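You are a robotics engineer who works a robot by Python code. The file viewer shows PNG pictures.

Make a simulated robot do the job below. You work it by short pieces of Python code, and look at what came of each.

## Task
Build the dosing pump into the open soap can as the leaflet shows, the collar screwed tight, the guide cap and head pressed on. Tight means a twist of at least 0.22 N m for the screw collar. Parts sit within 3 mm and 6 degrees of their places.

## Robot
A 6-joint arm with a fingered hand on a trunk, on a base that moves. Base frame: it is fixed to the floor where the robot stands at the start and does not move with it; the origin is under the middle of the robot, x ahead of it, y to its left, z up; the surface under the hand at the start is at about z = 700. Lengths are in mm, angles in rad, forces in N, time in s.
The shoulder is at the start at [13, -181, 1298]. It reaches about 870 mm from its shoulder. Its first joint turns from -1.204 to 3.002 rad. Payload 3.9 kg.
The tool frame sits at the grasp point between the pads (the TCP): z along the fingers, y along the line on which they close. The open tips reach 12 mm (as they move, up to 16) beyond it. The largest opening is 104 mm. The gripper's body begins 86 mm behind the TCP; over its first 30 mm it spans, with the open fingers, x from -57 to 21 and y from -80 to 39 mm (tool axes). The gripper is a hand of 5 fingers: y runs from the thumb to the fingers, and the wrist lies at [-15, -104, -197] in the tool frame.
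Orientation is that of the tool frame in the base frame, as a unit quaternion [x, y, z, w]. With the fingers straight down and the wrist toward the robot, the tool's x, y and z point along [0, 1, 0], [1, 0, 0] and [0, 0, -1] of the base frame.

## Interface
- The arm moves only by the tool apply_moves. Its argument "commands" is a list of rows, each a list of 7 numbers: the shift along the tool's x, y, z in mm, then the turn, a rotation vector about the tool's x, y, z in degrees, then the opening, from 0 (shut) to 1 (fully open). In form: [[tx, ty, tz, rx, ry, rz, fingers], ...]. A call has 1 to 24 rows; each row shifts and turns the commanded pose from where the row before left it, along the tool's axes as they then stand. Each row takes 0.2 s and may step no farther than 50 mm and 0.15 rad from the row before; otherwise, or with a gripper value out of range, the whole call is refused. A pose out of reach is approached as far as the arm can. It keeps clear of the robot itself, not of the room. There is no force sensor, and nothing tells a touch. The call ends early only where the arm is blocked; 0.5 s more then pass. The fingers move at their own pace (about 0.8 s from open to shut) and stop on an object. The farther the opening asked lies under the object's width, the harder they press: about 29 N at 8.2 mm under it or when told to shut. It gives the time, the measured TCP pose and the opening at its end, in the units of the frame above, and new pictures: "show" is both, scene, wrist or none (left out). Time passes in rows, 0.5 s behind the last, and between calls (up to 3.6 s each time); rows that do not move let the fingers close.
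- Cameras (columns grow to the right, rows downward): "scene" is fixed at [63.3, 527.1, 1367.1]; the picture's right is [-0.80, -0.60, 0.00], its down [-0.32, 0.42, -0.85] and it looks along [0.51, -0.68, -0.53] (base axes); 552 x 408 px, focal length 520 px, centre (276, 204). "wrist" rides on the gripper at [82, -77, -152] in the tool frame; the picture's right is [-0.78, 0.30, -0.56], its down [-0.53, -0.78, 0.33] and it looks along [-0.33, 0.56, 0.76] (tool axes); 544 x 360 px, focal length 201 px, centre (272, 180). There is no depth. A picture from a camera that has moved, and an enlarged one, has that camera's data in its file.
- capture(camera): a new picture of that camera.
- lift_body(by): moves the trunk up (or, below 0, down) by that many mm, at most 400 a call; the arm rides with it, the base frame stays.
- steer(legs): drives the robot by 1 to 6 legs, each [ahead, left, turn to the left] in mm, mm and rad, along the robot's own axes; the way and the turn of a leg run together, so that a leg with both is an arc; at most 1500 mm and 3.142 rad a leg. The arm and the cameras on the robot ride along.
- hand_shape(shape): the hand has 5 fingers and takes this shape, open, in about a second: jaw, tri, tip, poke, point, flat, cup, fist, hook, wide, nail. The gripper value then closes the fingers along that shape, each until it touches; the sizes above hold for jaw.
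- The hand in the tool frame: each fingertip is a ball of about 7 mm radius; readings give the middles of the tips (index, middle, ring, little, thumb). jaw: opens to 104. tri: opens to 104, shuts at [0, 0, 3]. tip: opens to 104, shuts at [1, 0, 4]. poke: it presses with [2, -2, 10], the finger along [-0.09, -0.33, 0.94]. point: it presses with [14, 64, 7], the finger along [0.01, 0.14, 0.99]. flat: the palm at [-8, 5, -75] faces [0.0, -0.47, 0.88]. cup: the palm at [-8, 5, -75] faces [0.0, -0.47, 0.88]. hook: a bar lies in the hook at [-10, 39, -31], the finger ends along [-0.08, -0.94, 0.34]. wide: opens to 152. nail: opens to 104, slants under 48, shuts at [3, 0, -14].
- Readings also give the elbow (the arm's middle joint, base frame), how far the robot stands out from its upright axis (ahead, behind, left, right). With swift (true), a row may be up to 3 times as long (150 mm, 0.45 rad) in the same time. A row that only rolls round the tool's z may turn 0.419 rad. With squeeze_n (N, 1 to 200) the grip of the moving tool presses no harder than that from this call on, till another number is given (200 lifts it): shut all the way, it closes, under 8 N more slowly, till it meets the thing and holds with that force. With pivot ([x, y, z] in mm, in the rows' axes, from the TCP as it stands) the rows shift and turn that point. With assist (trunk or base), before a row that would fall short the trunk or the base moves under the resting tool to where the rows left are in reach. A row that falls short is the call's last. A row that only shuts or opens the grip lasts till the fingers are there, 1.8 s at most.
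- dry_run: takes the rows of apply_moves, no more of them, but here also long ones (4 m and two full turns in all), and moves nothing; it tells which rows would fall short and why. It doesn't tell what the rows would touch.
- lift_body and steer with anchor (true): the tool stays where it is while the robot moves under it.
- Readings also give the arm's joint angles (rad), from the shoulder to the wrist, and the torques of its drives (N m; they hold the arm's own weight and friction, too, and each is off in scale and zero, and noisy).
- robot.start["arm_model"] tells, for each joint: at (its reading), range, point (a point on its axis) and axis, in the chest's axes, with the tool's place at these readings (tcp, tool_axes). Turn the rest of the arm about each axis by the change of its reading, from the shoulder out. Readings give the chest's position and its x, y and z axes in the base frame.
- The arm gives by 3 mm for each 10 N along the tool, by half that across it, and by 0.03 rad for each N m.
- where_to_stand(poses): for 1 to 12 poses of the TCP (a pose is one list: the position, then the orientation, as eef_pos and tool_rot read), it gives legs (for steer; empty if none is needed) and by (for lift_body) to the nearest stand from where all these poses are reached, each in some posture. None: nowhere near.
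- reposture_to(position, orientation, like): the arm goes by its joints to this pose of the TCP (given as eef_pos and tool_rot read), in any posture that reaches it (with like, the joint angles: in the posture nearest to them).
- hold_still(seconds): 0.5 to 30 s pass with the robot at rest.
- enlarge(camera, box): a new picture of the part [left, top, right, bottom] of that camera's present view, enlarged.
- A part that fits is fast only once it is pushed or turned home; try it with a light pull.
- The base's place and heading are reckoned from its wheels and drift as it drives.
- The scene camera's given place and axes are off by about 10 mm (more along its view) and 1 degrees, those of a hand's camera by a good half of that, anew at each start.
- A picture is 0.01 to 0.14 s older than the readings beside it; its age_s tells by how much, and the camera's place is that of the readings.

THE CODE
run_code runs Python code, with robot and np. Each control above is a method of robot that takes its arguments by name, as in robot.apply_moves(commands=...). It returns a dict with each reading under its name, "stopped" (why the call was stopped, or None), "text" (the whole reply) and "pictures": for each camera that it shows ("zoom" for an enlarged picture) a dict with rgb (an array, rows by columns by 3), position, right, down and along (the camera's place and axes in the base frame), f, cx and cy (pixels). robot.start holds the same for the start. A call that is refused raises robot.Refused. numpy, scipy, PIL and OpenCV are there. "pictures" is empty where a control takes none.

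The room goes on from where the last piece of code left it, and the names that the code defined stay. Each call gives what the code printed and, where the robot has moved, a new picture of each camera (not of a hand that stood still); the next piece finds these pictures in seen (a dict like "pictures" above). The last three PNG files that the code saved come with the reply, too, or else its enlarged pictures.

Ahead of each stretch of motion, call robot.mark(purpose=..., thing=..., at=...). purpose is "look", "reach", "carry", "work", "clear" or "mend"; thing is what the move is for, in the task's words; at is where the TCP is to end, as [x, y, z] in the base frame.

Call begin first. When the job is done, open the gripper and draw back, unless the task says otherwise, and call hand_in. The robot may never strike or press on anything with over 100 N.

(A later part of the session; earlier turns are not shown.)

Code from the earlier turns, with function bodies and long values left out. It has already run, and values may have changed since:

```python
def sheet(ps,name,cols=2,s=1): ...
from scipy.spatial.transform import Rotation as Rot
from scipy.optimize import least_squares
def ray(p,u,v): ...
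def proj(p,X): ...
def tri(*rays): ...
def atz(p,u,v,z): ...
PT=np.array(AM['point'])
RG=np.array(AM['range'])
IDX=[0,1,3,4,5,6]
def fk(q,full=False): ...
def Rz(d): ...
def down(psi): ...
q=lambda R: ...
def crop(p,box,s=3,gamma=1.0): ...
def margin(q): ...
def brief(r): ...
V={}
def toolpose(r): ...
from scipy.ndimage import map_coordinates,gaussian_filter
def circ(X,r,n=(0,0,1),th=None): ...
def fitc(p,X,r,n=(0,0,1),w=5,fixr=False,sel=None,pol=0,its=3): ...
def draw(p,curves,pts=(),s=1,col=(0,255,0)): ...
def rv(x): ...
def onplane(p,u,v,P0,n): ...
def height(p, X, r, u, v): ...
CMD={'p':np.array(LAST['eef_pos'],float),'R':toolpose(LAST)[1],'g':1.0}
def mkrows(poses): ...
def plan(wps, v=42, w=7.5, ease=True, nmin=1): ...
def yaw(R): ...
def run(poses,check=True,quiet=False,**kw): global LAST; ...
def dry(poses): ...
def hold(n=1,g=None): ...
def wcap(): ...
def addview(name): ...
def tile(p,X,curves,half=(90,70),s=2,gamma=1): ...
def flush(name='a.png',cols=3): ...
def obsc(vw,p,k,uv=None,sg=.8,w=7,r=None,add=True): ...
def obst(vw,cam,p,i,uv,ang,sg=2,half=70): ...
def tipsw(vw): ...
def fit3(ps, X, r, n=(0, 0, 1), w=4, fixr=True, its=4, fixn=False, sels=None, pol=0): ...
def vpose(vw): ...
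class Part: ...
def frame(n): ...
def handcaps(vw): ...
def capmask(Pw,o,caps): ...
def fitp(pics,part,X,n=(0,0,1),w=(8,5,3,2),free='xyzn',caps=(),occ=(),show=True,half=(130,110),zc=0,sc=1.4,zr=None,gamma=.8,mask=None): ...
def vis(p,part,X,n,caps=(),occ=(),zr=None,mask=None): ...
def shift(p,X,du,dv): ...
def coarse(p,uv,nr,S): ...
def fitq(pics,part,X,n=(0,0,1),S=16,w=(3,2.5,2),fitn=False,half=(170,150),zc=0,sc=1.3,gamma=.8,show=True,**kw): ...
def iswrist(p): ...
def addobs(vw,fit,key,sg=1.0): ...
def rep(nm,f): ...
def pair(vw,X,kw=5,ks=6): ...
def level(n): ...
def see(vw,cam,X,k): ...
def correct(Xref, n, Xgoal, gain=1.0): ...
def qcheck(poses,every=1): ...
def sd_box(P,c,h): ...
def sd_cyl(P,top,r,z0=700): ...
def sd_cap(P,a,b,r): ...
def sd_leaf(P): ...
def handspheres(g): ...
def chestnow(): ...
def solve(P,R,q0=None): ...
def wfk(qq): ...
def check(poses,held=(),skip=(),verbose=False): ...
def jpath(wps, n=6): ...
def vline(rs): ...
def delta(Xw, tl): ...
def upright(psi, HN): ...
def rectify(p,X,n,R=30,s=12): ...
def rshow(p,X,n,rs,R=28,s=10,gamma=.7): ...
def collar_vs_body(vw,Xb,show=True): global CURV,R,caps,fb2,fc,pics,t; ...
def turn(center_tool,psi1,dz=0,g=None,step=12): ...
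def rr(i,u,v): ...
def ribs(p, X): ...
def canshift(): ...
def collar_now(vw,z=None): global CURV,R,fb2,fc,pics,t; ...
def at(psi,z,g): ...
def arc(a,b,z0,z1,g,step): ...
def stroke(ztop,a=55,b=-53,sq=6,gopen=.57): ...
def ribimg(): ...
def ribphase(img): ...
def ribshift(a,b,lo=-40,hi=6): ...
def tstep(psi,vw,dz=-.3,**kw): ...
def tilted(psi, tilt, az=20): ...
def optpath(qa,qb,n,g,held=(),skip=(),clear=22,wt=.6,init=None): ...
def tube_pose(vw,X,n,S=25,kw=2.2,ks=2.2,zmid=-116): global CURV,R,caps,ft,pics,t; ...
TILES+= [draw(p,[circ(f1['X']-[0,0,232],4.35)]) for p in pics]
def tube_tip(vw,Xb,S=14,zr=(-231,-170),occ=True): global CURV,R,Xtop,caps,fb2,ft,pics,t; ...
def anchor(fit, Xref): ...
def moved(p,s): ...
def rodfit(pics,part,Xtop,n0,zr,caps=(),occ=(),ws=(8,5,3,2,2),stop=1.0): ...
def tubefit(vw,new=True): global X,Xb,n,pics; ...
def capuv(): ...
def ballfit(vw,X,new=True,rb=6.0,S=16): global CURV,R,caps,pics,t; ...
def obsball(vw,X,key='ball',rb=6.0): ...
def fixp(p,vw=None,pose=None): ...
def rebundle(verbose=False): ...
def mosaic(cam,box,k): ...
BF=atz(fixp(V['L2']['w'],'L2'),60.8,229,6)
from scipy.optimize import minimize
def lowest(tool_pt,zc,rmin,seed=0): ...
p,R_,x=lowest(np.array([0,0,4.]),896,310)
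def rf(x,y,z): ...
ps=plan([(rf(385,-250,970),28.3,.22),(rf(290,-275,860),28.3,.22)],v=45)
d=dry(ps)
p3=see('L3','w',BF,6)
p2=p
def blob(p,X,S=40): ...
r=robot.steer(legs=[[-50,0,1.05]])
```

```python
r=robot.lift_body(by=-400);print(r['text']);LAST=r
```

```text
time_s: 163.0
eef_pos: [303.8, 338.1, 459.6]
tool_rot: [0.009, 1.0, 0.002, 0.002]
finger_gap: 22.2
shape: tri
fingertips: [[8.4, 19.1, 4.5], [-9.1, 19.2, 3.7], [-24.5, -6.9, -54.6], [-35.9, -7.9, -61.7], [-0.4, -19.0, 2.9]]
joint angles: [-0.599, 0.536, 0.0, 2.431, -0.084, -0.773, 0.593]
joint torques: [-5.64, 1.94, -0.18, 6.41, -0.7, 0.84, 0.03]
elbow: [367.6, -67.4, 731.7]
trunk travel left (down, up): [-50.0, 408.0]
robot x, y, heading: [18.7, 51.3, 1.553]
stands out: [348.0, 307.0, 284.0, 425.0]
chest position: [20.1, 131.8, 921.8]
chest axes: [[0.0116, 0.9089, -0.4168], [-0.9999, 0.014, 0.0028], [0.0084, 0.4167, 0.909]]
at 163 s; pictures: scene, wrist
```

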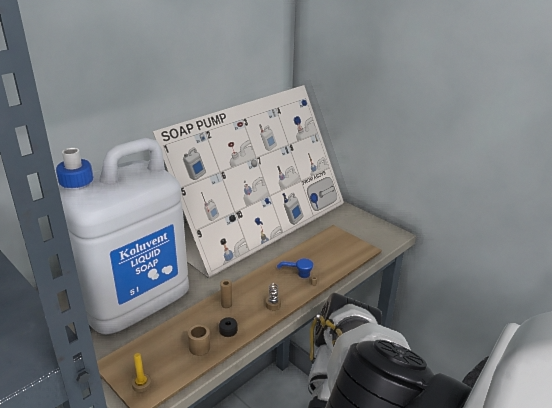

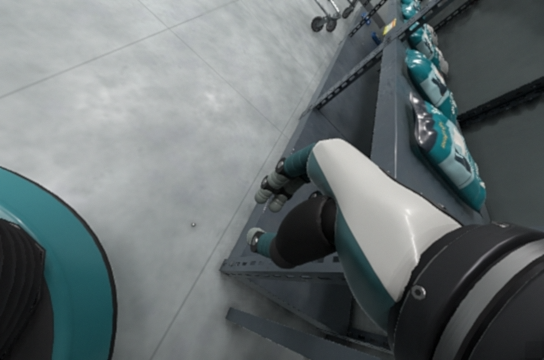

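```python
def resync():
    t,R=toolpose(LAST);CMD.update(p=t,R=R)
resync()
wb=addview('F1');p=see('F1','w',BF,6);u=blob(p,BF,60);BF1=atz(p,u[0]+3,u[1],6);print(u,BF1)
sheet([draw(p,[],[BF1])],'a.png',1)
for z in (12,):
  for psi in (60,90,120):
    w=robot.where_to_stand(poses=[[float(BF1[0]),float(BF1[1]),z]+q(down(psi))]);print(z,psi,w['text'].replace('\n',' '))
ps=plan([((315,385,340),89,.22),((320,405,240),89,.22)],v=45)
check(ps,verbose=True);d=dry(ps)
```

```text
cam-tool [-0.55 -0.79  0.54] view-cmd [-0.28 -0.4   0.27]
(np.float64(268.5), np.float64(163.5)) [320.43 424.02   6.  ]
12 60 legs: None by: None
12 90 legs: None by: None
12 120 legs: None by: None
0 [306. 347. 442.] 89 tilt 0 [-0.53  0.5   2.36 -0.04 -0.76  0.53] 0 [ 0.15 44.95]
1 [310. 364. 403.] 89 tilt 0 [-0.41  0.39  2.23  0.04 -0.74  0.36] 0 [ 0.29 72.98]
2 [313. 378. 364.] 89 tilt 0 [-0.3   0.32  2.08  0.09 -0.69  0.25] 0 [ 0.44 99.64]
3 [316. 389. 323.] 89 tilt 0 [-0.21  0.27  1.92  0.12 -0.63  0.16] 0 [ 0.59 98.8 ]
4 [318. 398. 282.] 89 tilt 0 [-0.13  0.23  1.75  0.15 -0.54  0.09] 0 [ 0.63 83.86]
5 [320. 403. 253.] 89 tilt 0 [-0.06  0.21  1.62  0.18 -0.48  0.03] 0 [ 0.61 72.27]
6 [320. 405. 240.] 89 tilt 0 [-0.04  0.2   1.56  0.19 -0.45  0.  ] 0 [ 0.6  67.23]
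7 rows; unreachable 0 margin [ 0.15 44.95] max dq 0.17 {'table': (19, 0)}
7 rows; dry: every row is in reach
fingertips at the last pose, as now bent (base frame): [[310.0, 421.0, 235.0], [328.0, 420.0, 235.0], [344.0, 394.0, 294.0], [355.0, 393.0, 301.0], [318.0, 383.0, 236.0]]
at 163 s; pictures: scene, wrist, a.png
```

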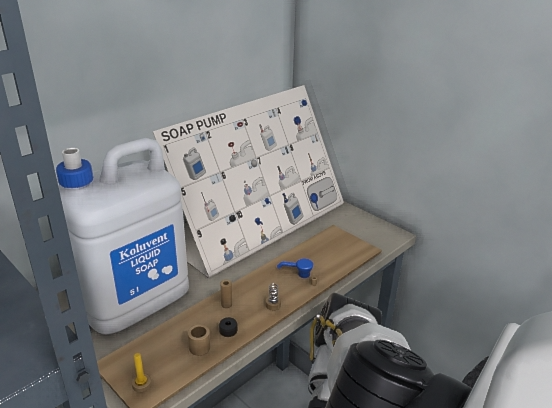

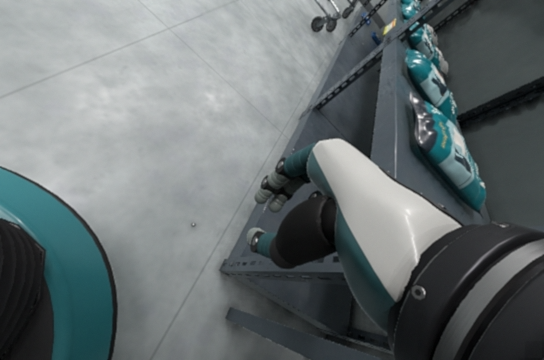

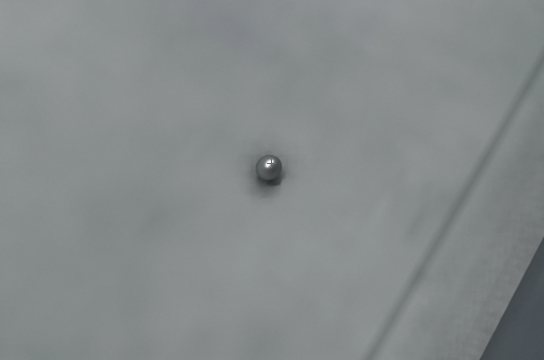

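```python
BF=atz(p,268.3,167.5,6);print(BF)
r=run(ps)
r=robot.lift_body(by=-50);print(r['text']);LAST=r;resync()
c,Rc=chestnow();print('shoulder',c+Rc@PT[1])
```

```text
[319.99 421.69   6.  ]
t 165.4 cmd [320. 405. 240.] err [-1.9 -1.9 -0.5] rot err [-0.23  0.12  0.08] yaw 89.1 gap 22.2 stopped None
 tips [8.4, 19.1, 4.5] [-9.1, 19.2, 3.7] [-0.4, -19.0, 2.9] q [-0.044, 0.192, 0.0, 1.569, 0.188, -0.454, 0.003] tau [-0.25, 3.0, -0.13, 6.21, -0.57, 1.09, 0.03] chest [20.3, 132.5, 920.9]
time_s: 166.6
eef_pos: [318.4, 402.0, 189.9]
tool_rot: [0.009, 1.0, -0.002, -0.002]
finger_gap: 22.2
shape: tri
fingertips: [[8.4, 19.1, 4.5], [-9.1, 19.2, 3.7], [-24.5, -6.9, -54.6], [-35.9, -7.9, -61.7], [-0.4, -19.0, 2.9]]
joint angles: [-0.028, 0.208, 0.0, 1.663, 0.168, -0.456, 0.047]
joint torques: [-1.48, 2.01, -0.1, 5.97, -0.58, 1.1, 0.0]
elbow: [267.0, 38.7, 552.9]
trunk travel left (down, up): [0.0, 457.0]
robot x, y, heading: [18.7, 51.3, 1.553]
stands out: [414.0, 307.0, 284.0, 360.0]
chest position: [21.2, 157.5, 861.4]
chest axes: [[0.0108, 0.859, -0.5118], [-0.9999, 0.014, 0.0024], [0.0093, 0.5117, 0.8591]]
shoulder [199.72 189.53 842.14]
at 167 s; pictures: scene, wrist
```

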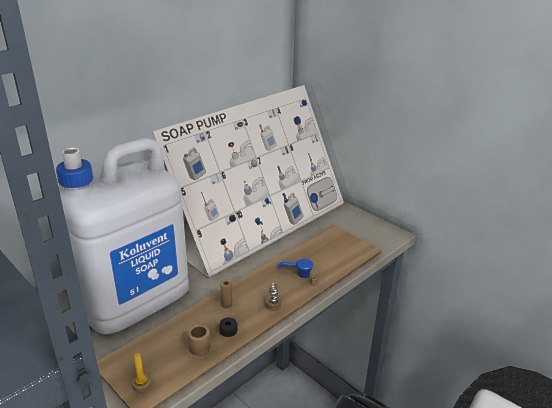

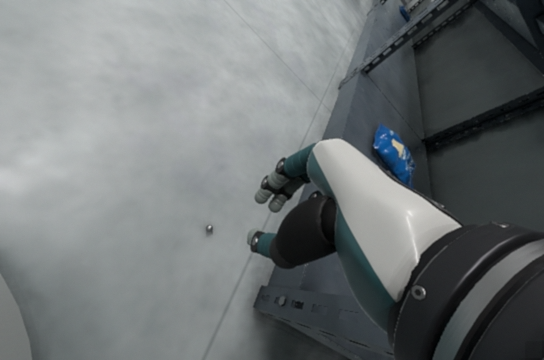

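```python
bx,by,bh=LAST['robot x, y, heading'];H=np.degrees(bh)
def floorpose(rad,az,psi,tilt,z):
    R_=down(H+psi)@rv([-np.radians(tilt),0,0])
    return rf(rad*np.cos(np.radians(az)),rad*np.sin(np.radians(az)),z),R_
print(floorpose(450,-50,-50,10,0)[1][:,2])
rng=np.random.default_rng(0)
def allsol(P,R_,k=14):
    out=[]
    for i in range(k):
        q0=np.array(LAST['joint angles']) if i==0 else np.array([.4,.1,0,.6,rng.uniform(-2.5,2.5),rng.uniform(-1,1),rng.uniform(-2.5,2.5)])
        qq,e=solve(P,R_,q0)
        if e==0 and all(np.abs(qq-o).max()>.1 for o in out): out.append(qq)
    return out
for z in (11,2):
  for tilt in (0,5,10):
    for rad,az,psi in [(440,-50,-50),(420,-50,-20),(400,-40,0),(440,-40,-20),(400,-60,-100),(380,-30,20)]:
        P_,R_=floorpose(rad,az,psi,tilt,z);w=P_+R_@[-15,-104,-197];sol=allsol(P_,R_,6)
        print(z,tilt,(rad,az,psi),'wrist r',round(np.hypot(w[0]-bx,w[1]-by)),[(s[IDX].round(2).tolist(),int(margin(s)[1])) for s in sol[:3]])
```

```text
[ 0.13  0.11 -0.98]
11 0 (440, -50, -50) wrist r 336 [([0.42, 0.17, 0.63, 1.86, 0.35, -1.01], 17)]
11 0 (420, -50, -20) wrist r 344 []
11 0 (400, -40, 0) wrist r 339 []
11 0 (440, -40, -20) wrist r 351 []
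11 0 (400, -60, -100) wrist r 316 [([0.42, 0.17, 0.57, 2.41, 0.73, -0.77], 32)]
11 0 (380, -30, 20) wrist r 337 [([0.47, 0.12, 0.62, 1.82, -0.31, -2.03], 10)]
11 5 (440, -50, -50) wrist r 320 []
11 5 (420, -50, -20) wrist r 331 []
11 5 (400, -40, 0) wrist r 329 []
11 5 (440, -40, -20) wrist r 336 []
11 5 (400, -60, -100) wrist r 305 []
11 5 (380, -30, 20) wrist r 330 []
11 10 (440, -50, -50) wrist r 304 []
11 10 (420, -50, -20) wrist r 320 []
11 10 (400, -40, 0) wrist r 321 []
11 10 (440, -40, -20) wrist r 323 []
11 10 (400, -60, -100) wrist r 296 []
11 10 (380, -30, 20) wrist r 324 []
2 0 (440, -50, -50) wrist r 336 []
2 0 (420, -50, -20) wrist r 344 []
2 0 (400, -40, 0) wrist r 339 []
2 0 (440, -40, -20) wrist r 351 []
2 0 (400, -60, -100) wrist r 316 []
2 0 (380, -30, 20) wrist r 337 []
2 5 (440, -50, -50) wrist r 320 []
2 5 (420, -50, -20) wrist r 331 []
2 5 (400, -40, 0) wrist r 329 []
2 5 (440, -40, -20) wrist r 336 []
2 5 (400, -60, -100) wrist r 305 []
2 5 (380, -30, 20) wrist r 330 []
2 10 (440, -50, -50) wrist r 304 []
2 10 (420, -50, -20) wrist r 320 []
2 10 (400, -40, 0) wrist r 321 []
2 10 (440, -40, -20) wrist r 323 []
2 10 (400, -60, -100) wrist r 296 []
2 10 (380, -30, 20) wrist r 324 []
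at 167 s; pictures: none, as the robot has not moved
```

```python
def low_level(rw,j6sign,roll=0,j4min=.3,seeds=14):
    c,Rc=chestnow();res=[]
    def st(x):
        qq=np.zeros(7);qq[IDX]=x;p,R_=fk(qq);return Rc@p+c,Rc@R_
    bnd=RG[IDX].copy();bnd[2,0]=j4min;bnd[:,0]+=.02;bnd[:,1]-=.05
    if j6sign<0: bnd[4,1]=-.25
    else: bnd[4,0]=.25
    for i in range(seeds):
        x0=np.array([.5,.15,.5,rng.uniform(-2.7,2.7),.6*j6sign,rng.uniform(-2.7,2.7)])
        def wr(x):
            p,R_=st(x);w=p+R_@[-15,-104,-197];return np.hypot(w[0]-bx,w[1]-by)
        s=minimize(lambda x:st(x)[0][2]/100,x0,bounds=bnd,method='SLSQP',constraints=[{'type':'eq','fun':lambda x:st(x)[1][2,1]},{'type':'ineq','fun':lambda x:np.array([np.sin(np.radians(roll))+1e-4-st(x)[1][2,0],np.sin(np.radians(roll))+1e-4+st(x)[1][2,0],(wr(x)-rw)/100,-st(x)[1][2,2]-.5])}])
        if s.success and all(np.abs(s.x-o[1]).max()>.15 for o in res): res.append((s.fun*100,s.x))
    res.sort(key=lambda a:a[0])
    for z,x in res[:3]:
        p,R_=st(x);pr=Rz(-H)@(p-[bx,by,0]);cam=p+R_@[82,-77,-152]
        print('  rw',rw,'z %.1f'%z,'tcp',pr[:2].round(),'psi %.0f'%(yaw(R_)-H),'roll %.0f'%np.degrees(R_[2,0]),'cam r %.0f'%np.hypot(cam[0]-bx,cam[1]-by),x)
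    return res
for rw in (300,340,370):
    for sg in (-1,1): low_level(rw,sg)
```

```text
rw 300 z 0.1 tcp [ 222. -136.] psi 62 roll -0 cam r 201 [ 0.52  0.09  0.38  1.57 -0.64 -2.51]
  rw 300 z 13.6 tcp [ 287. -264.] psi -24 roll -0 cam r 296 [ 0.43  0.19  0.32 -2.84 -0.39 -2.95]
  rw 300 z 16.5 tcp [ 119. -321.] psi -136 roll -0 cam r 400 [ 0.39  0.01  0.32 -0.62 -0.77  2.95]
  rw 300 z 0.1 tcp [ 254. -315.] psi -58 roll -0 cam r 350 [ 0.51  0.09  0.38  1.57  0.46 -0.63]
  rw 300 z 3.9 tcp [ 174. -337.] psi -107 roll -0 cam r 397 [ 0.49  0.15  0.39  2.38  0.7  -0.6 ]
  rw 300 z 13.8 tcp [  81. -239.] psi -186 roll -0 cam r 361 [ 0.43  0.19  0.32 -2.84  0.89 -0.19]
  rw 340 z 5.8 tcp [ 252. -169.] psi 59 roll -0 cam r 240 [ 0.55  0.14  0.38  1.58 -0.67 -2.44]
  rw 340 z 18.9 tcp [  97. -334.] psi -159 roll -0 cam r 431 [ 0.44  0.07  0.32 -0.2  -0.84  2.95]
  rw 340 z 19.4 tcp [ 311. -301.] psi -27 roll -0 cam r 340 [ 0.46  0.24  0.32 -2.84 -0.33 -2.88]
  rw 340 z 5.8 tcp [ 286. -340.] psi -53 roll -0 cam r 381 [ 0.55  0.14  0.38  1.57  0.38 -0.7 ]
  rw 340 z 19.7 tcp [ 106. -276.] psi -184 roll -0 cam r 403 [ 0.46  0.24  0.32 -2.84  0.93 -0.26]
  rw 340 z 272.5 tcp [ 389. -271.] psi 89 roll -0 cam r 463 [-1.13  2.52  1.78  1.37  0.58 -0.51]
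  rw 370 z 11.8 tcp [ 275. -194.] psi 57 roll -0 cam r 269 [ 0.58  0.17  0.38  1.58 -0.69 -2.38]
  rw 370 z 23.2 tcp [ 101. -343.] psi -171 roll -0 cam r 453 [ 0.48  0.11  0.32 -0.   -0.9   2.95]
  rw 370 z 25.5 tcp [ 328. -329.] psi -30 roll -0 cam r 373 [ 0.49  0.27  0.32 -2.84 -0.28 -2.84]
  rw 370 z 11.8 tcp [ 309. -359.] psi -49 roll -0 cam r 405 [ 0.58  0.17  0.38  1.57  0.31 -0.75]
  rw 370 z 25.8 tcp [ 125. -303.] psi -182 roll -0 cam r 435 [ 0.49  0.28  0.32 -2.84  0.97 -0.31]
  rw 370 z 1106.9 tcp [558. 166.] psi 24 roll 0 cam r 500 [ 2.86 -0.38  0.32 -2.84  1.92 -2.98]
at 167 s; pictures: none, as the robot has not moved
```

```python
for rad in (405,425,445,465):
  for z in (30,11,4):
    P_,R_=floorpose(rad,-50,-53,0,z)
    print(rad,z,robot.dry_run(commands=mkrows([(P_,R_,.22)]))['text'].split('\n')[0][:230],'|',robot.where_to_stand(poses=[[float(v) for v in P_]+q(R_)])['text'].replace('\n',' '))
```

```text
405 30 would fall short: row 1 (row 1: the arm would meet the robot's body; short by 91.0 mm and 0.454 rad; no clear posture reaches the last pose from here; with assist the robot looks for a place from which the rows are in reach) | legs: None by: None
405 11 would fall short: row 1 (row 1: the arm would meet the robot's body; short by 94.0 mm and 0.436 rad; no clear posture reaches the last pose from here; with assist the robot looks for a place from which the rows are in reach) | legs: None by: None
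405 4 would fall short: row 1 (row 1: the arm would meet the robot's body; short by 93.0 mm and 0.401 rad; no clear posture reaches the last pose from here; with assist the robot looks for a place from which the rows are in reach) | legs: None by: None
425 30 would fall short: row 1 (row 1: the arm would meet the robot's body; short by 75.0 mm and 0.384 rad; no clear posture reaches the last pose from here; with assist the robot looks for a place from which the rows are in reach) | legs: None by: None
425 11 would fall short: row 1 (row 1: the arm would meet the robot's body; short by 61.0 mm and 0.279 rad; no clear posture reaches the last pose from here; with assist the robot looks for a place from which the rows are in reach) | legs: None by: None
425 4 would fall short: row 1 (row 1: the arm would meet the robot's body; short by 50.0 mm and 0.227 rad; no clear posture reaches the last pose from here; with assist the robot looks for a place from which the rows are in reach) | legs: None by: None
445 30 would fall short: row 1 (row 1: the arm would meet the robot's body; short by 30.0 mm and 0.157 rad; another posture of the arm reaches the last pose; with assist the robot looks for a place from which the rows are in reach) | legs: None by: None
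445 11 would fall short: row 1 (row 1: joint 6 at its end (1 is at the shoulder); short by 16.0 mm and 0.07 rad; another posture of the arm reaches the last pose; with assist the robot looks for a place from which the rows are in reach) | legs: None by: None
445 4 would fall short: row 1 (row 1: joint 6 at its end (1 is at the shoulder); short by 25.0 mm and 0.105 rad; another posture of the arm reaches the last pose; with assist the robot looks for a place from which the rows are in reach) | legs: None by: None
465 30 every row is in reach | legs: None by: None
465 11 would fall short: row 1 (row 1: joint 6 at its end (1 is at the shoulder); short by 20.0 mm and 0.087 rad; another posture of the arm reaches the last pose; with assist the robot looks for a place from which the rows are in reach) | legs: None by: None
465 4 would fall short: row 1 (row 1: joint 6 at its end (1 is at the shoulder); short by 29.0 mm and 0.122 rad; no clear posture reaches the last pose from here; with assist the robot looks for a place from which the rows are in reach) | legs: None by: None
at 167 s; pictures: scene, wrist
```

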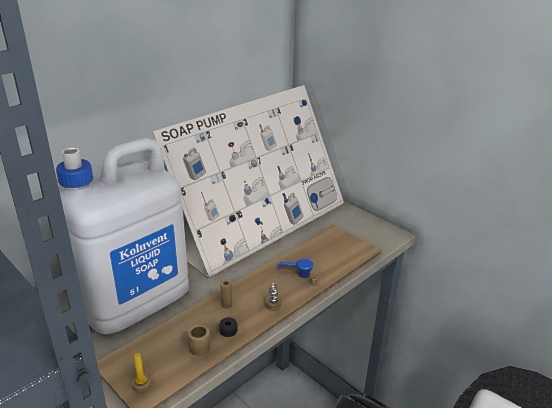

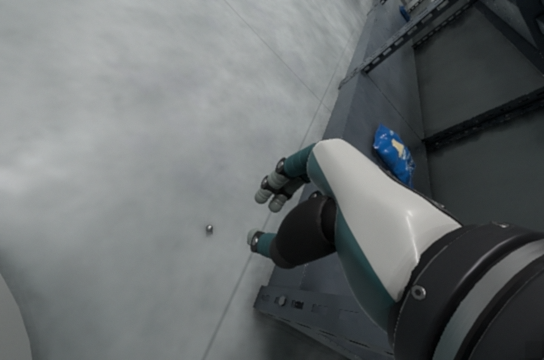

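```python
wb=addview('F2');p=see('F2','w',BF,6)
def ballw(p,X,S=25):
    d=X-p['position'];d/=np.linalg.norm(d);th=np.linspace(0,2*np.pi,60,endpoint=False)
    c=circ(X,6,d,th);uv=proj(p,c);nr=uv-proj(p,X);nr/=np.linalg.norm(nr,axis=1)[:,None]
    X1=shift(p,X,*coarse(p,uv,nr,S));X1,r1,e,nn=fitc(p,X1,6,n=d,w=3,fixr=True);tile(p,X1,[circ(X1,6,d)],(170,130),1.6);return X1
BF=atz(p,*proj(p,ballw(p,BF)),6);print(BF);flush()
H1=H+11.5
base1=BF[:2]-441*np.array([np.cos(np.radians(H1-50)),np.sin(np.radians(H1-50))])
dxy=Rz(-H)[:2,:2]@(base1-[bx,by]);th=np.radians(11.5)
Vm=np.array([[np.sin(th),-(1-np.cos(th))],[1-np.cos(th),np.sin(th)]])/th
leg=np.linalg.solve(Vm,dxy);print(base1,leg)
r=robot.hand_shape(shape='nail');brief(r)
r=robot.steer(legs=[[float(leg[0]),float(leg[1]),float(th)]]);print(r['text']);LAST=r
```

```text
cam-tool [-0.84 -0.1  -0.71] view-cmd [-0.42 -0.05 -0.36]
[316.81 420.53   6.  ]
[36.18 80.34] [ 27.54 -19.85]
{'stopped': None, 'time_s': 167.5, 'eef_pos': [317.8, 400.5, 189.1], 'tool_rot': [0.009, 1.0, -0.002, -0.002], 'finger_gap': 91.8, 'shape': 'nail'}
 tips [[1.0, 58.4, 1.7], [-9.7, -5.0, -43.7], [-24.5, -6.9, -54.6], [-35.9, -7.9, -61.7], [-0.4, -59.1, 1.9]]
 q [-0.028, 0.206, 0.0, 1.663, 0.168, -0.456, 0.047] tau [-2.01, 2.31, 0.02, 5.65, -0.57, 1.01, -0.03]
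time_s: 169.1
eef_pos: [259.6, 482.9, 190.7]
tool_rot: [-0.092, 0.996, -0.003, -0.002]
finger_gap: 91.4
shape: nail
fingertips: [[1.0, 58.4, 1.7], [-8.9, -4.3, -46.7], [-24.5, -6.9, -54.6], [-35.9, -7.9, -61.7], [0.1, -59.5, 1.3]]
joint angles: [-0.03, 0.206, 0.0, 1.663, 0.166, -0.456, 0.047]
joint torques: [-1.28, 2.82, -0.26, 5.48, -0.46, 1.06, 0.02]
elbow: [278.3, 115.3, 552.0]
trunk travel left (down, up): [-1.0, 456.0]
robot x, y, heading: [33.7, 77.6, 1.761]
stands out: [422.0, 323.0, 284.0, 359.0]
chest position: [17.1, 185.2, 861.7]
chest axes: [[-0.1617, 0.8438, -0.5117], [-0.9824, -0.1868, 0.0023], [-0.0936, 0.5031, 0.8592]]
at 170 s; pictures: scene, wrist, a.png
```

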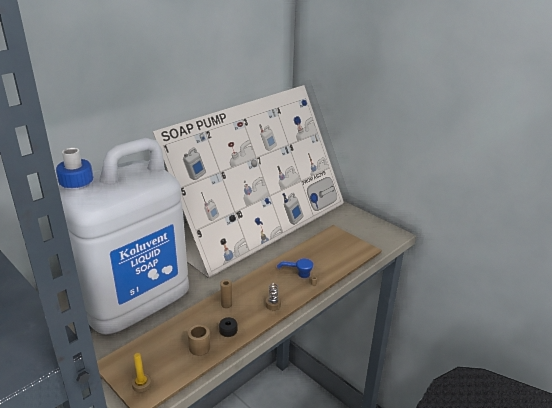

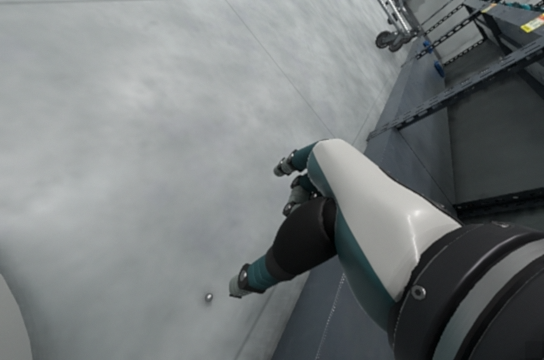

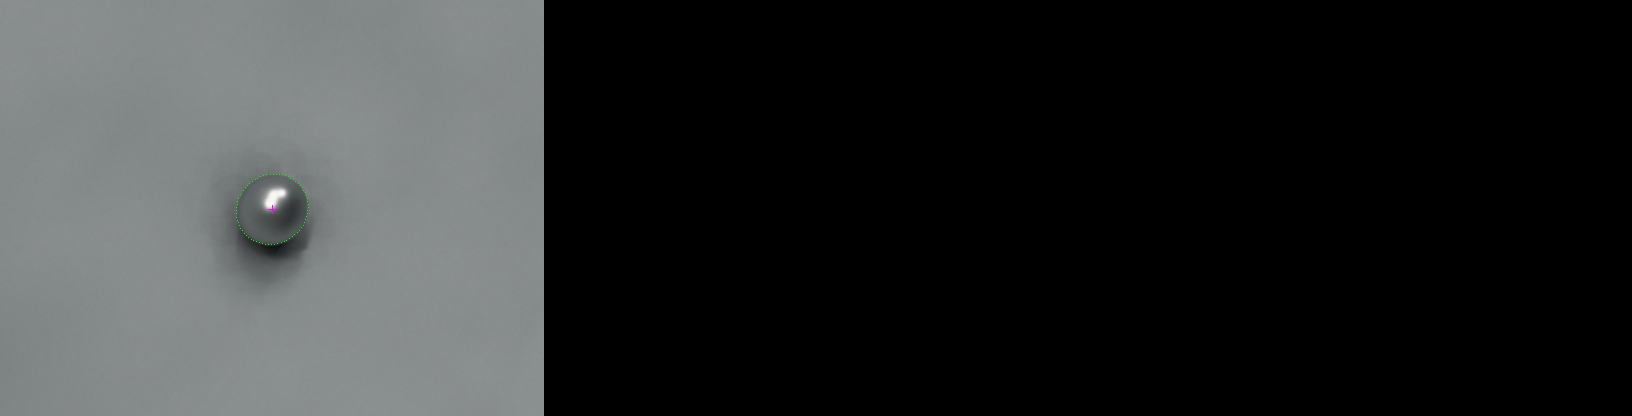

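```python
resync();CMD['g']=1.
r=run(hold(1,.23));print(r['fingertips']);resync()
bx,by,bh=LAST['robot x, y, heading'];H=np.degrees(bh)
wb=addview('F3');p=see('F3','w',BF,6);BF=atz(p,*proj(p,ballw(p,BF,40)),6);print(BF,Rz(-H)@(BF-[bx,by,0]),np.hypot(BF[0]-bx,BF[1]-by))
t,R=vpose('F3');p=see('F3','w',t+R@[0,0,-15],5)
TILES.append(crop(p,(0,0,544,360),2,.7));flush(cols=1)
```

```text
t 173.6 cmd [259.6 482.9 190.7] err [ 0.4  0.3 -0.5] rot err [0. 0. 0.] yaw 100.6 gap 24.9 stopped None
 tips [3.4, 19.3, -14.8] [-8.9, -4.3, -46.7] [2.4, -21.0, -14.5] q [-0.028, 0.206, 0.0, 1.662, 0.168, -0.456, 0.047] tau [-1.66, 2.27, -0.09, 5.93, -0.52, 1.02, 0.02] chest [17.2, 185.7, 861.6]
[[3.4, 19.3, -14.8], [-8.9, -4.3, -46.7], [-24.5, -6.9, -54.6], [-35.9, -7.9, -61.7], [2.4, -21.0, -14.5]]
cam-tool [-0.95  1.43 -1.3 ] view-cmd [-0.47  0.72 -0.65]
[317.23 420.98   6.  ] [ 284.27 -342.77    6.  ] 445.3085009882075
at 174 s; pictures: scene, wrist, a.png
```

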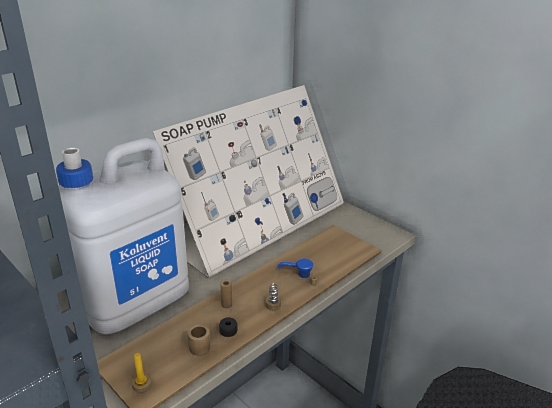

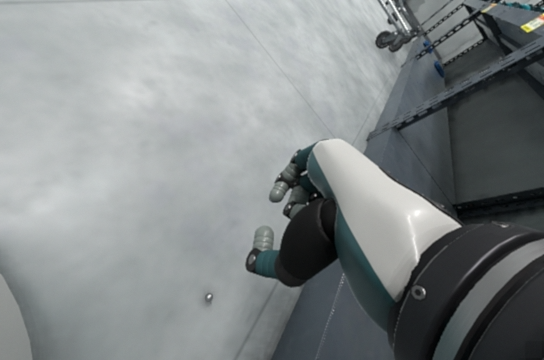

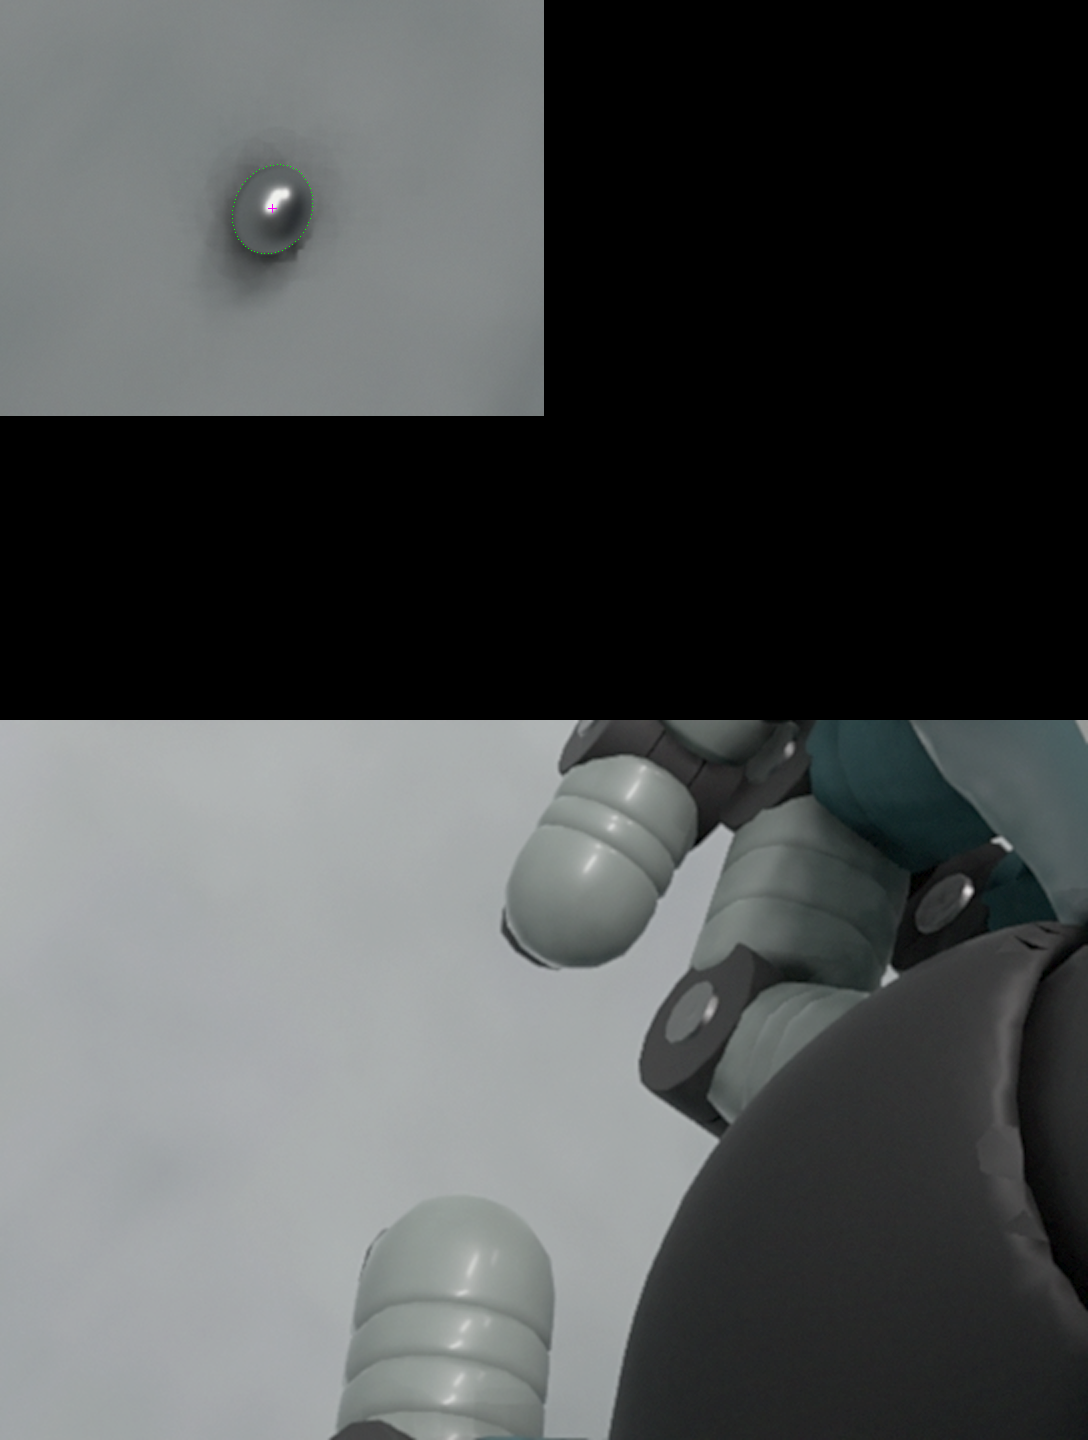

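```python
def ik2(P,R_,q0):
    c,Rc=chestnow()
    def f(x):
        qq=np.zeros(7);qq[IDX]=x;p,RR=fk(qq)
        return np.r_[Rc@p+c-P,200*Rot.from_matrix(Rc@RR@R_.T).as_rotvec(),(x-np.array(q0)[IDX])*.05]
    s=least_squares(f,np.clip(np.array(q0)[IDX],RG[IDX,0]+1e-3,RG[IDX,1]-1e-3),bounds=(RG[IDX,0],RG[IDX,1]));qq=np.zeros(7);qq[IDX]=s.x
    return qq,np.linalg.norm(s.fun[:6])
for psi in (-53,-62,-70):
    qq=np.array([0.55,0.14,0,0.55,1.8,0.38,-0.9]);print(psi)
    for z in (8,11,20,35,50,80,120):
        qq,e=ik2(np.r_[BF[:2],z],down(H+psi),qq);w=np.r_[BF[:2],z]+down(H+psi)@[-15,-104,-197]
        print('  ',z,qq[IDX],round(e,1),int(margin(qq)[1]),round(np.hypot(w[0]-bx,w[1]-by)))
    print(robot.dry_run(commands=mkrows([(np.r_[BF[:2],10],down(H+psi),.22)]))['text'][:220])
```

```text
-53
   8 [ 0.47  0.16  0.55  1.79  0.37 -0.91] 0.0 12 341
   11 [ 0.43  0.17  0.62  1.89  0.37 -1.01] 0.0 18 341
   20 [ 0.35  0.19  0.76  2.08  0.39 -1.18] 0.0 30 341
   35 [ 0.27  0.22  0.92  2.26  0.43 -1.35] 0.0 42 341
   50 [ 0.21  0.24  1.04  2.38  0.47 -1.45] 0.0 52 341
   80 [ 0.11  0.28  1.24  2.53  0.56 -1.57] 0.0 66 341
   120 [ 0.    0.33  1.46  2.65  0.67 -1.65] 0.0 82 341
would fall short: row 1 (row 1: joint 6 at its end (1 is at the shoulder); short by 19.0 mm and 0.087 rad; another posture of the arm reaches the last pose; with assist the robot looks for a place from which the rows are
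-62
   8 [ 0.5   0.15  0.52  1.93  0.45 -0.92] 0.0 14 340
   11 [ 0.46  0.16  0.6   2.02  0.46 -1.  ] 0.0 21 340
   20 [ 0.38  0.18  0.74  2.17  0.49 -1.15] 0.0 35 340
   35 [ 0.3   0.2   0.91  2.31  0.54 -1.28] 0.0 50 340
   50 [ 0.23  0.22  1.03  2.4   0.58 -1.37] 0.0 60 340
   80 [ 0.13  0.26  1.24  2.53  0.67 -1.47] 0.0 76 340
   120 [ 0.03  0.31  1.46  2.64  0.78 -1.55] 0.0 91 340
would fall short: row 1 (row 1: the arm would meet the robot's body; short by 83.0 mm and 0.436 rad; another posture of the arm reaches the last pose; with assist the robot looks for a place from which the rows are in re
-70
   8 [ 0.54  0.15  0.46  2.    0.51 -0.88] 0.0 10 343
   11 [ 0.49  0.16  0.56  2.09  0.53 -0.97] 0.0 21 343
   20 [ 0.41  0.17  0.72  2.23  0.57 -1.1 ] 0.0 38 343
   35 [ 0.32  0.19  0.89  2.35  0.62 -1.22] 0.0 55 343
   50 [ 0.26  0.21  1.02  2.43  0.67 -1.29] 0.0 67 343
   80 [ 0.16  0.24  1.23  2.54  0.77 -1.39] 0.0 84 343
   120 [ 0.05  0.29  1.46  2.64  0.88 -1.46] 0.0 98 343
would fall short: row 1 (row 1: the arm would meet the robot's body; short by 107.0 mm and 0.646 rad; another posture of the arm reaches the last pose; with assist the robot looks for a place from which the rows are in r
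at 174 s; pictures: scene, wrist
```

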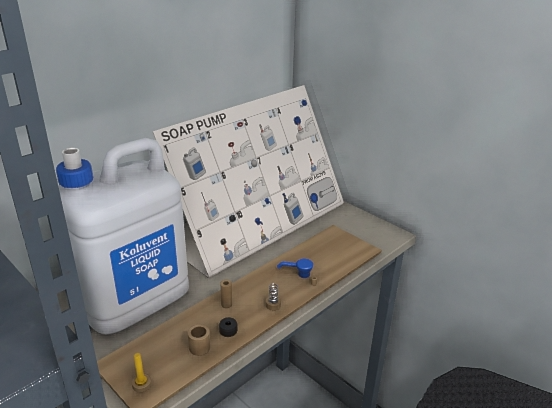

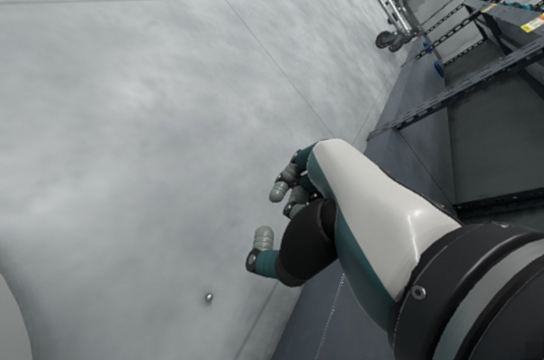

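```python
r=robot.hand_shape(shape='tri');LAST=r
Rf=down(H-60);Ph=np.r_[BF[:2],62]
qh,e=ik2(Ph,Rf,[0.2,0.23,0,1.1,2.4,0.6,-1.4]);print(qh,e)
q0=np.array(LAST['joint angles'])
for u in np.linspace(0,1,7):
    P_,R_=wfk(q0+(qh-q0)*u);print(P_.round(),R_[:,2])
robot.mark(purpose='mend',thing='ball',at=[317,421,11])
try:
    r=robot.reposture_to(position=[float(v) for v in Ph],orientation=q(Rf),like=[float(v) for v in qh]);print(r['text']);LAST=r
except robot.Refused as e: print('refused',e)
```

```text
[ 0.18  0.24  0.    1.12  2.46  0.59 -1.43] 3.1843549704018044e-06
[258. 484. 192.] [-0.   -0.01 -1.  ]
[235. 494. 174.] [-0.17  0.1  -0.98]
[234. 508. 162.] [-0.24  0.22 -0.94]
[252. 514. 146.] [-0.22  0.32 -0.92]
[282. 505. 122.] [-0.12  0.34 -0.93]
[309. 473.  92.] [-0.02  0.22 -0.97]
[317. 421.  62.] [ 0.  0. -1.]
time_s: 178.8
eef_pos: [317.0, 420.9, 61.9]
tool_rot: [0.415, 0.91, 0.002, -0.001]
finger_gap: 97.5
shape: tri
fingertips: [[8.8, 59.4, 3.0], [-8.8, 59.3, 3.8], [-24.5, -6.9, -54.6], [-35.9, -7.9, -61.7], [-0.1, -58.8, 1.4]]
joint angles: [0.176, 0.239, 0.0, 1.134, 2.45, 0.595, -1.433]
joint torques: [-1.02, 2.66, -0.02, 3.36, -0.15, 0.0, 0.02]
elbow: [280.2, 181.2, 528.9]
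trunk travel left (down, up): [-1.0, 456.0]
robot x, y, heading: [33.7, 77.6, 1.759]
stands out: [331.0, 323.0, 284.0, 417.0]
chest position: [15.9, 185.0, 862.8]
chest axes: [[-0.1613, 0.8445, -0.5106], [-0.9825, -0.1861, 0.0026], [-0.0929, 0.5021, 0.8598]]
at 179 s; pictures: scene, wrist
```

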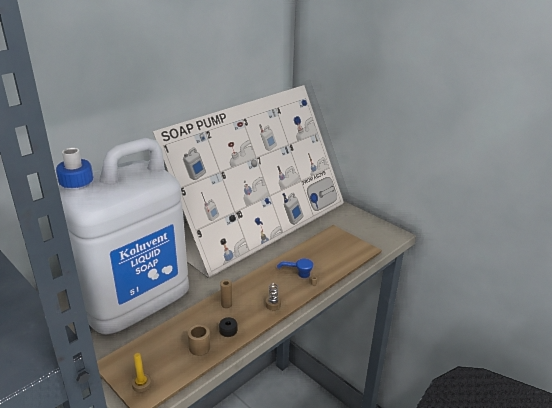

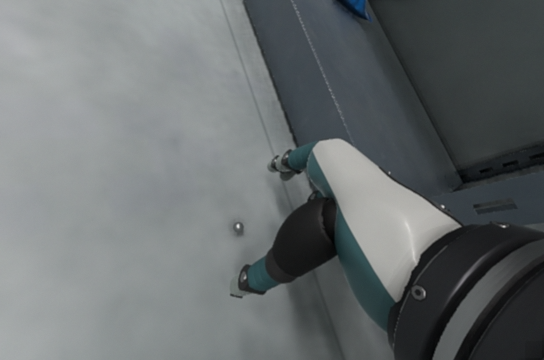

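```python
CMD.update(p=Ph.copy(),R=Rf.copy(),g=1.)
pF3=p=None
def ballray(vw,X,S=25):
    p=see(vw,'w',X,6);X1=ballw(p,X,S);return ray(p,*proj(p,X1)),p,X1
addview('F4');CURV='F4';r4,p,X1=ballray('F4',BF);B4=atz(p,*proj(p,X1),6);print(B4)
o3=fixp(V['F3']['w'],'F3')['position'];r3=(o3,(BF-o3)/np.linalg.norm(BF-o3));print(tri(r3,r4))
P=CMD['p']+delta(B4,[0,1.6,18])
ps=[(CMD['p']+(P-CMD['p'])*u,Rf,g) for u,g in [(.15,.7),(.4,.45),(.7,.3),(.9,.25),(1,.25)]]
dry(ps);r=run(ps,squeeze_n=8)
addview('F5');CURV='F5';r5,p,X1=ballray('F5',B4);B5=atz(p,*proj(p,X1),6);print(B5,tri(r3,r4,r5))
t,R=vpose('F5');print(R.T@(B5-t));d=X1-p['position'];print('size',fitc(p,B5,6,n=d/np.linalg.norm(d),w=3)[1:])
flush(cols=2)
```

```text
cam-tool [-0.03  0.13 -0.61] view-cmd [-0.24 -0.02 -0.4 ]
[316.72 420.88   6.  ]
(array([317.71, 420.96,   4.26]), [np.float64(0.18252040444275486), np.float64(0.18252040444274373)])
5 rows; dry: every row is in reach
fingertips at the last pose, as now bent (base frame): [[355.0, 465.0, 21.0], [366.0, 451.0, 20.0], [327.0, 396.0, 79.0], [333.0, 387.0, 86.0], [271.0, 381.0, 23.0]]
t 185.1 cmd [315.76 419.76  24.4 ] err [ 0.04 -0.06  0.8 ] rot err [0.26 0.01 0.19] yaw 41.0 gap 23.7 stopped None
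 tips [8.1, 21.3, 4.1] [-7.7, 19.4, 3.9] [0.4, -20.9, 3.4] q [0.328, 0.19, 0.0, 0.833, 2.208, 0.49, -1.218] tau [0.71, 2.96, -0.04, 2.83, -0.18, 0.32, 0.03] chest [15.8, 185.2, 862.8]
cam-tool [ 0.39  0.36 -0.8 ] view-cmd [0.23 0.12 0.4 ]
[316.51 419.85   6.  ] (array([317.24, 420.56,   5.16]), [np.float64(0.5442472430754544), np.float64(0.2968592967404333), np.float64(0.7790289678654517)])
[-0.45  0.31 18.8 ]
size (np.float64(5.864082828190199), 0.2110168078680634, 83)
at 185 s; pictures: scene, wrist, a.png
```

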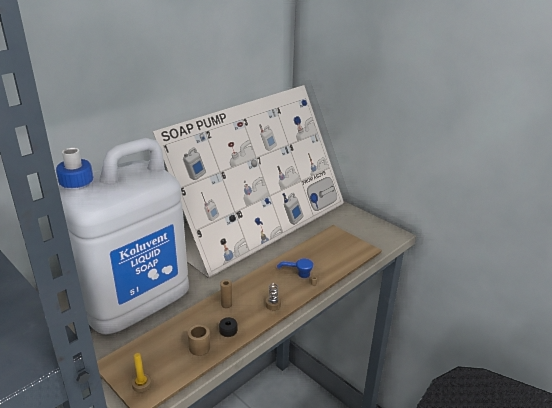

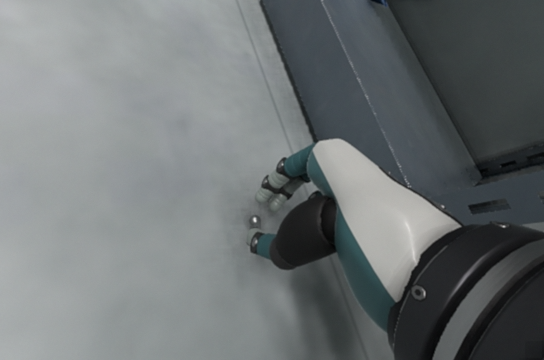

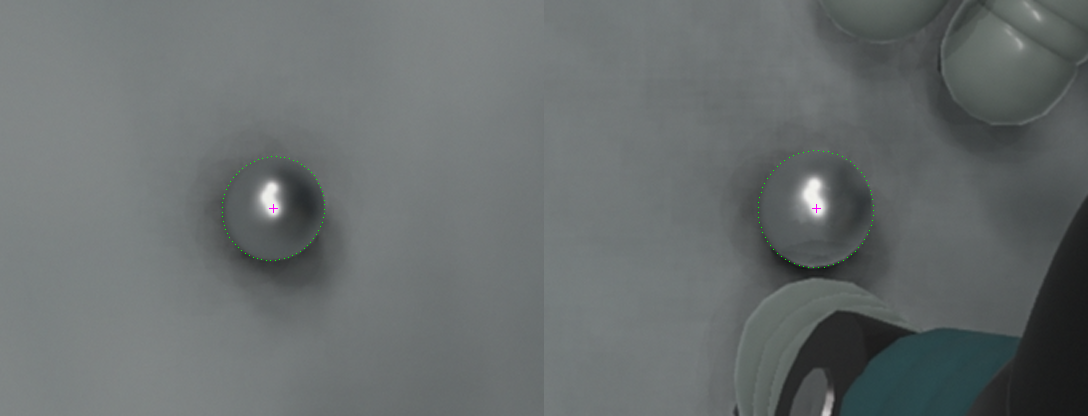

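```python
Bz=5.5
Bw=atz(p,*proj(p,X1),Bz)
P=CMD['p']+delta(Bw,[0,1.8,6.5])
ps=[(CMD['p']+(P-CMD['p'])*u,Rf,.22) for u in (.45,.8,1)]
dry(ps);r=run(ps)
def ballnow(vw,z=None,tl=None,S=20):
    global t,R,p,X1,CURV
    addview(vw);CURV=vw;t,R=vpose(vw)
    X=Bw if tl is None else t+R@tl
    r_,p,X1=ballray(vw,X,S)
    B=atz(p,*proj(p,X1),Bz) if tl is None else onplane(p,*proj(p,X1),X,R[:,2])
    print('tcp z %.1f'%t[2],'ball',B,'in hand',R.T@(B-t));return B
B=ballnow('F6');flush()
```

```text
3 rows; dry: every row is in reach
fingertips at the last pose, as now bent (base frame): [[325.0, 438.0, 8.0], [336.0, 425.0, 8.0], [326.0, 395.0, 67.0], [333.0, 386.0, 74.0], [300.0, 405.0, 9.0]]
t 186.1 cmd [315.23 418.49  11.6 ] err [-0.13 -1.09  0.6 ] rot err [ 0.36 -0.04  0.19] yaw 41.0 gap 22.8 stopped None
 tips [8.5, 18.8, 4.5] [-9.3, 18.3, 4.6] [0.4, -20.9, 3.4] q [0.415, 0.162, 0.0, 0.658, 2.021, 0.45, -1.042] tau [1.38, 2.17, 0.03, 1.16, -0.18, 0.19, -0.04] chest [15.4, 184.9, 863.0]
cam-tool [-1.82  1.79 -0.29] view-cmd [-1.04 -0.19  0.46]
tcp z 12.1 ball [316.63 420.21   5.5 ] in hand [-0.19  3.07  6.57]
at 186 s; pictures: scene, wrist, a.png
```

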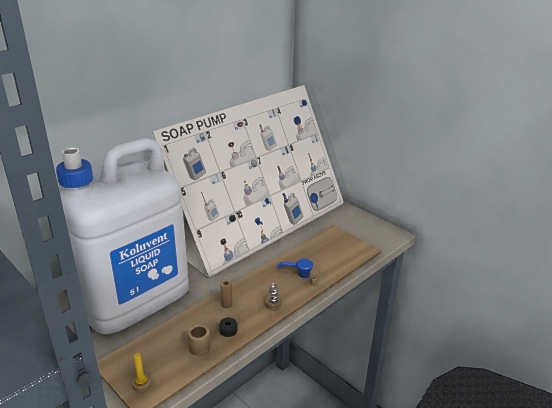

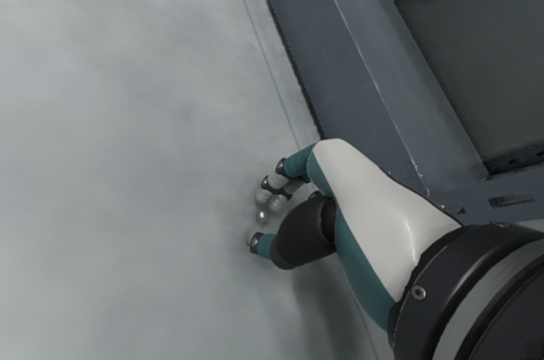

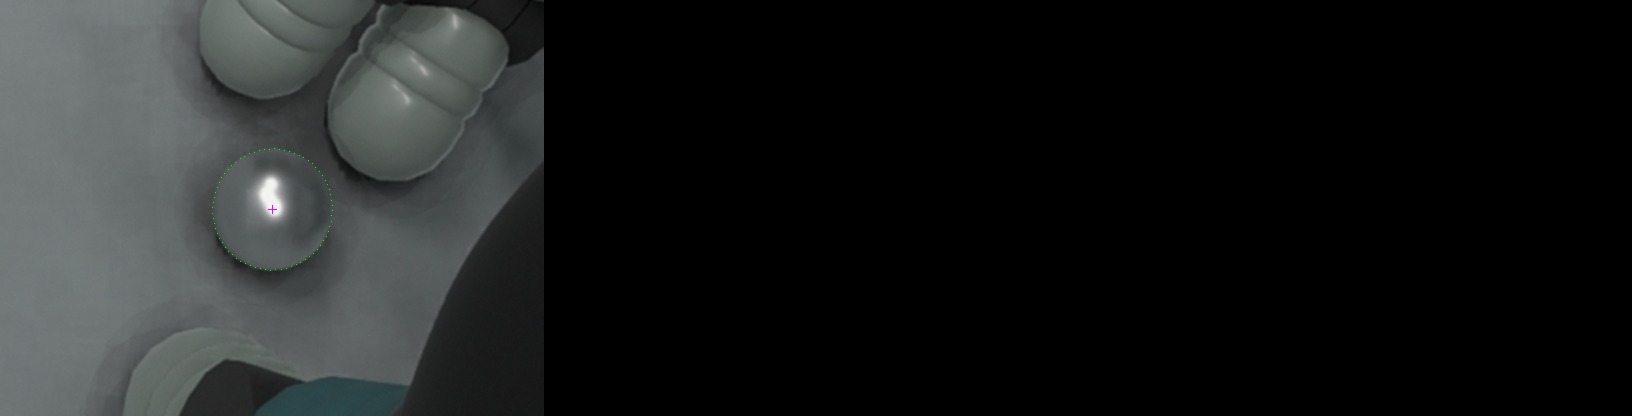

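```python
P=CMD['p']+CMD['R']@[0,1.0,0]
r=run([(P,Rf,.2),(P,Rf,0.)],squeeze_n=2)
B=ballnow('F7');flush()
```

```text
t 187.6 cmd [315.98 419.14  11.6 ] err [-1.18 -1.34  0.2 ] rot err [-0.37  0.3  -0.22] yaw 40.6 gap 21.8 stopped None
 tips [8.2, 16.5, 3.5] [-9.1, 17.3, 3.2] [0.4, -20.9, 3.4] q [0.419, 0.168, 0.0, 0.661, 2.068, 0.452, -1.082] tau [2.18, 2.83, -0.12, 1.88, -0.24, 0.75, -0.06] chest [15.4, 184.0, 862.6]
cam-tool [-1.17  1.89 -1.15] view-cmd [-1.77 -0.39 -0.37]
tcp z 11.2 ball [316.65 420.27   5.5 ] in hand [-0.43  2.89  5.7 ]
at 188 s; pictures: scene, wrist, a.png
```

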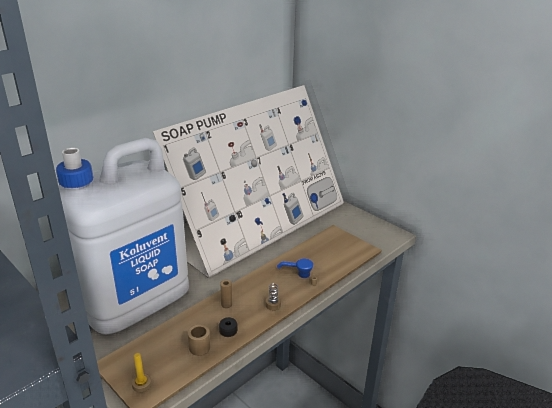

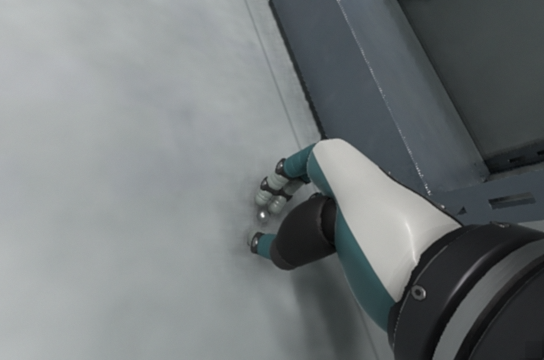

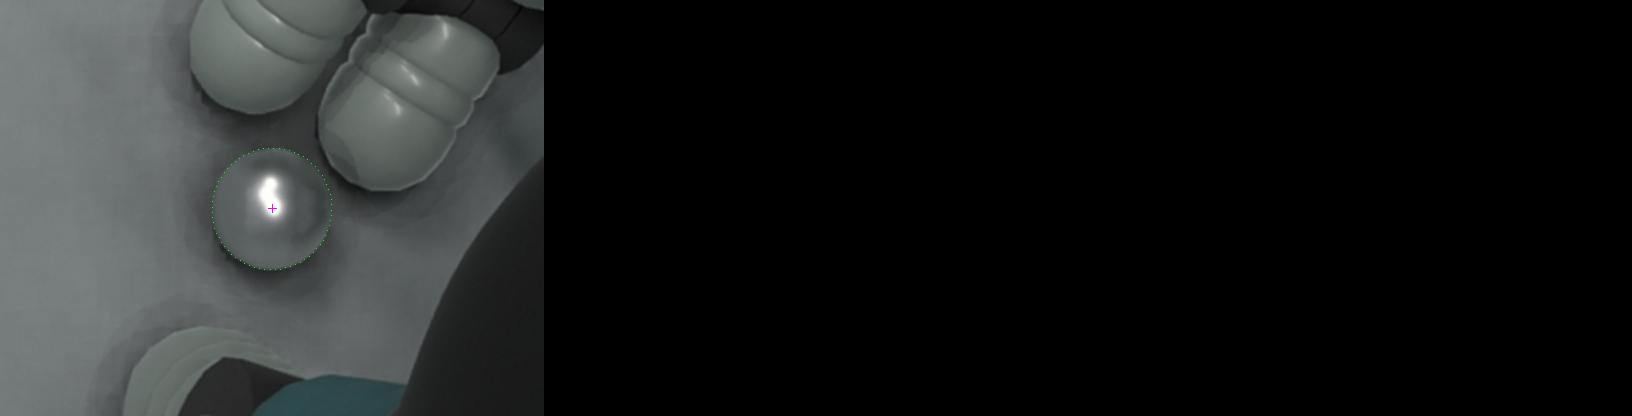

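```python
r=run([(CMD['p']+[0,0,.4],Rf,0.)]*3,squeeze_n=5)
B=ballnow('F8');flush()
```

```text
t 188.6 cmd [315.98 419.14  12.  ] err [-0.68  1.26  0.  ] rot err [-0.15 -0.06 -0.22] yaw 40.6 gap 15.7 stopped None
 tips [7.9, 13.0, 4.3] [-9.4, 12.6, 2.7] [0.6, -12.1, 1.9] q [0.421, 0.166, 0.0, 0.654, 2.044, 0.457, -1.061] tau [1.5, 2.5, 0.08, 2.47, -0.22, 0.57, 0.05] chest [15.8, 184.5, 862.5]
cam-tool [ 1.32 -0.65 -0.97] view-cmd [-0.02  0.94 -0.48]
tcp z 11.5 ball [316.32 421.25   5.5 ] in hand [0.66 1.03 6.02]
at 189 s; pictures: scene, wrist, a.png
```

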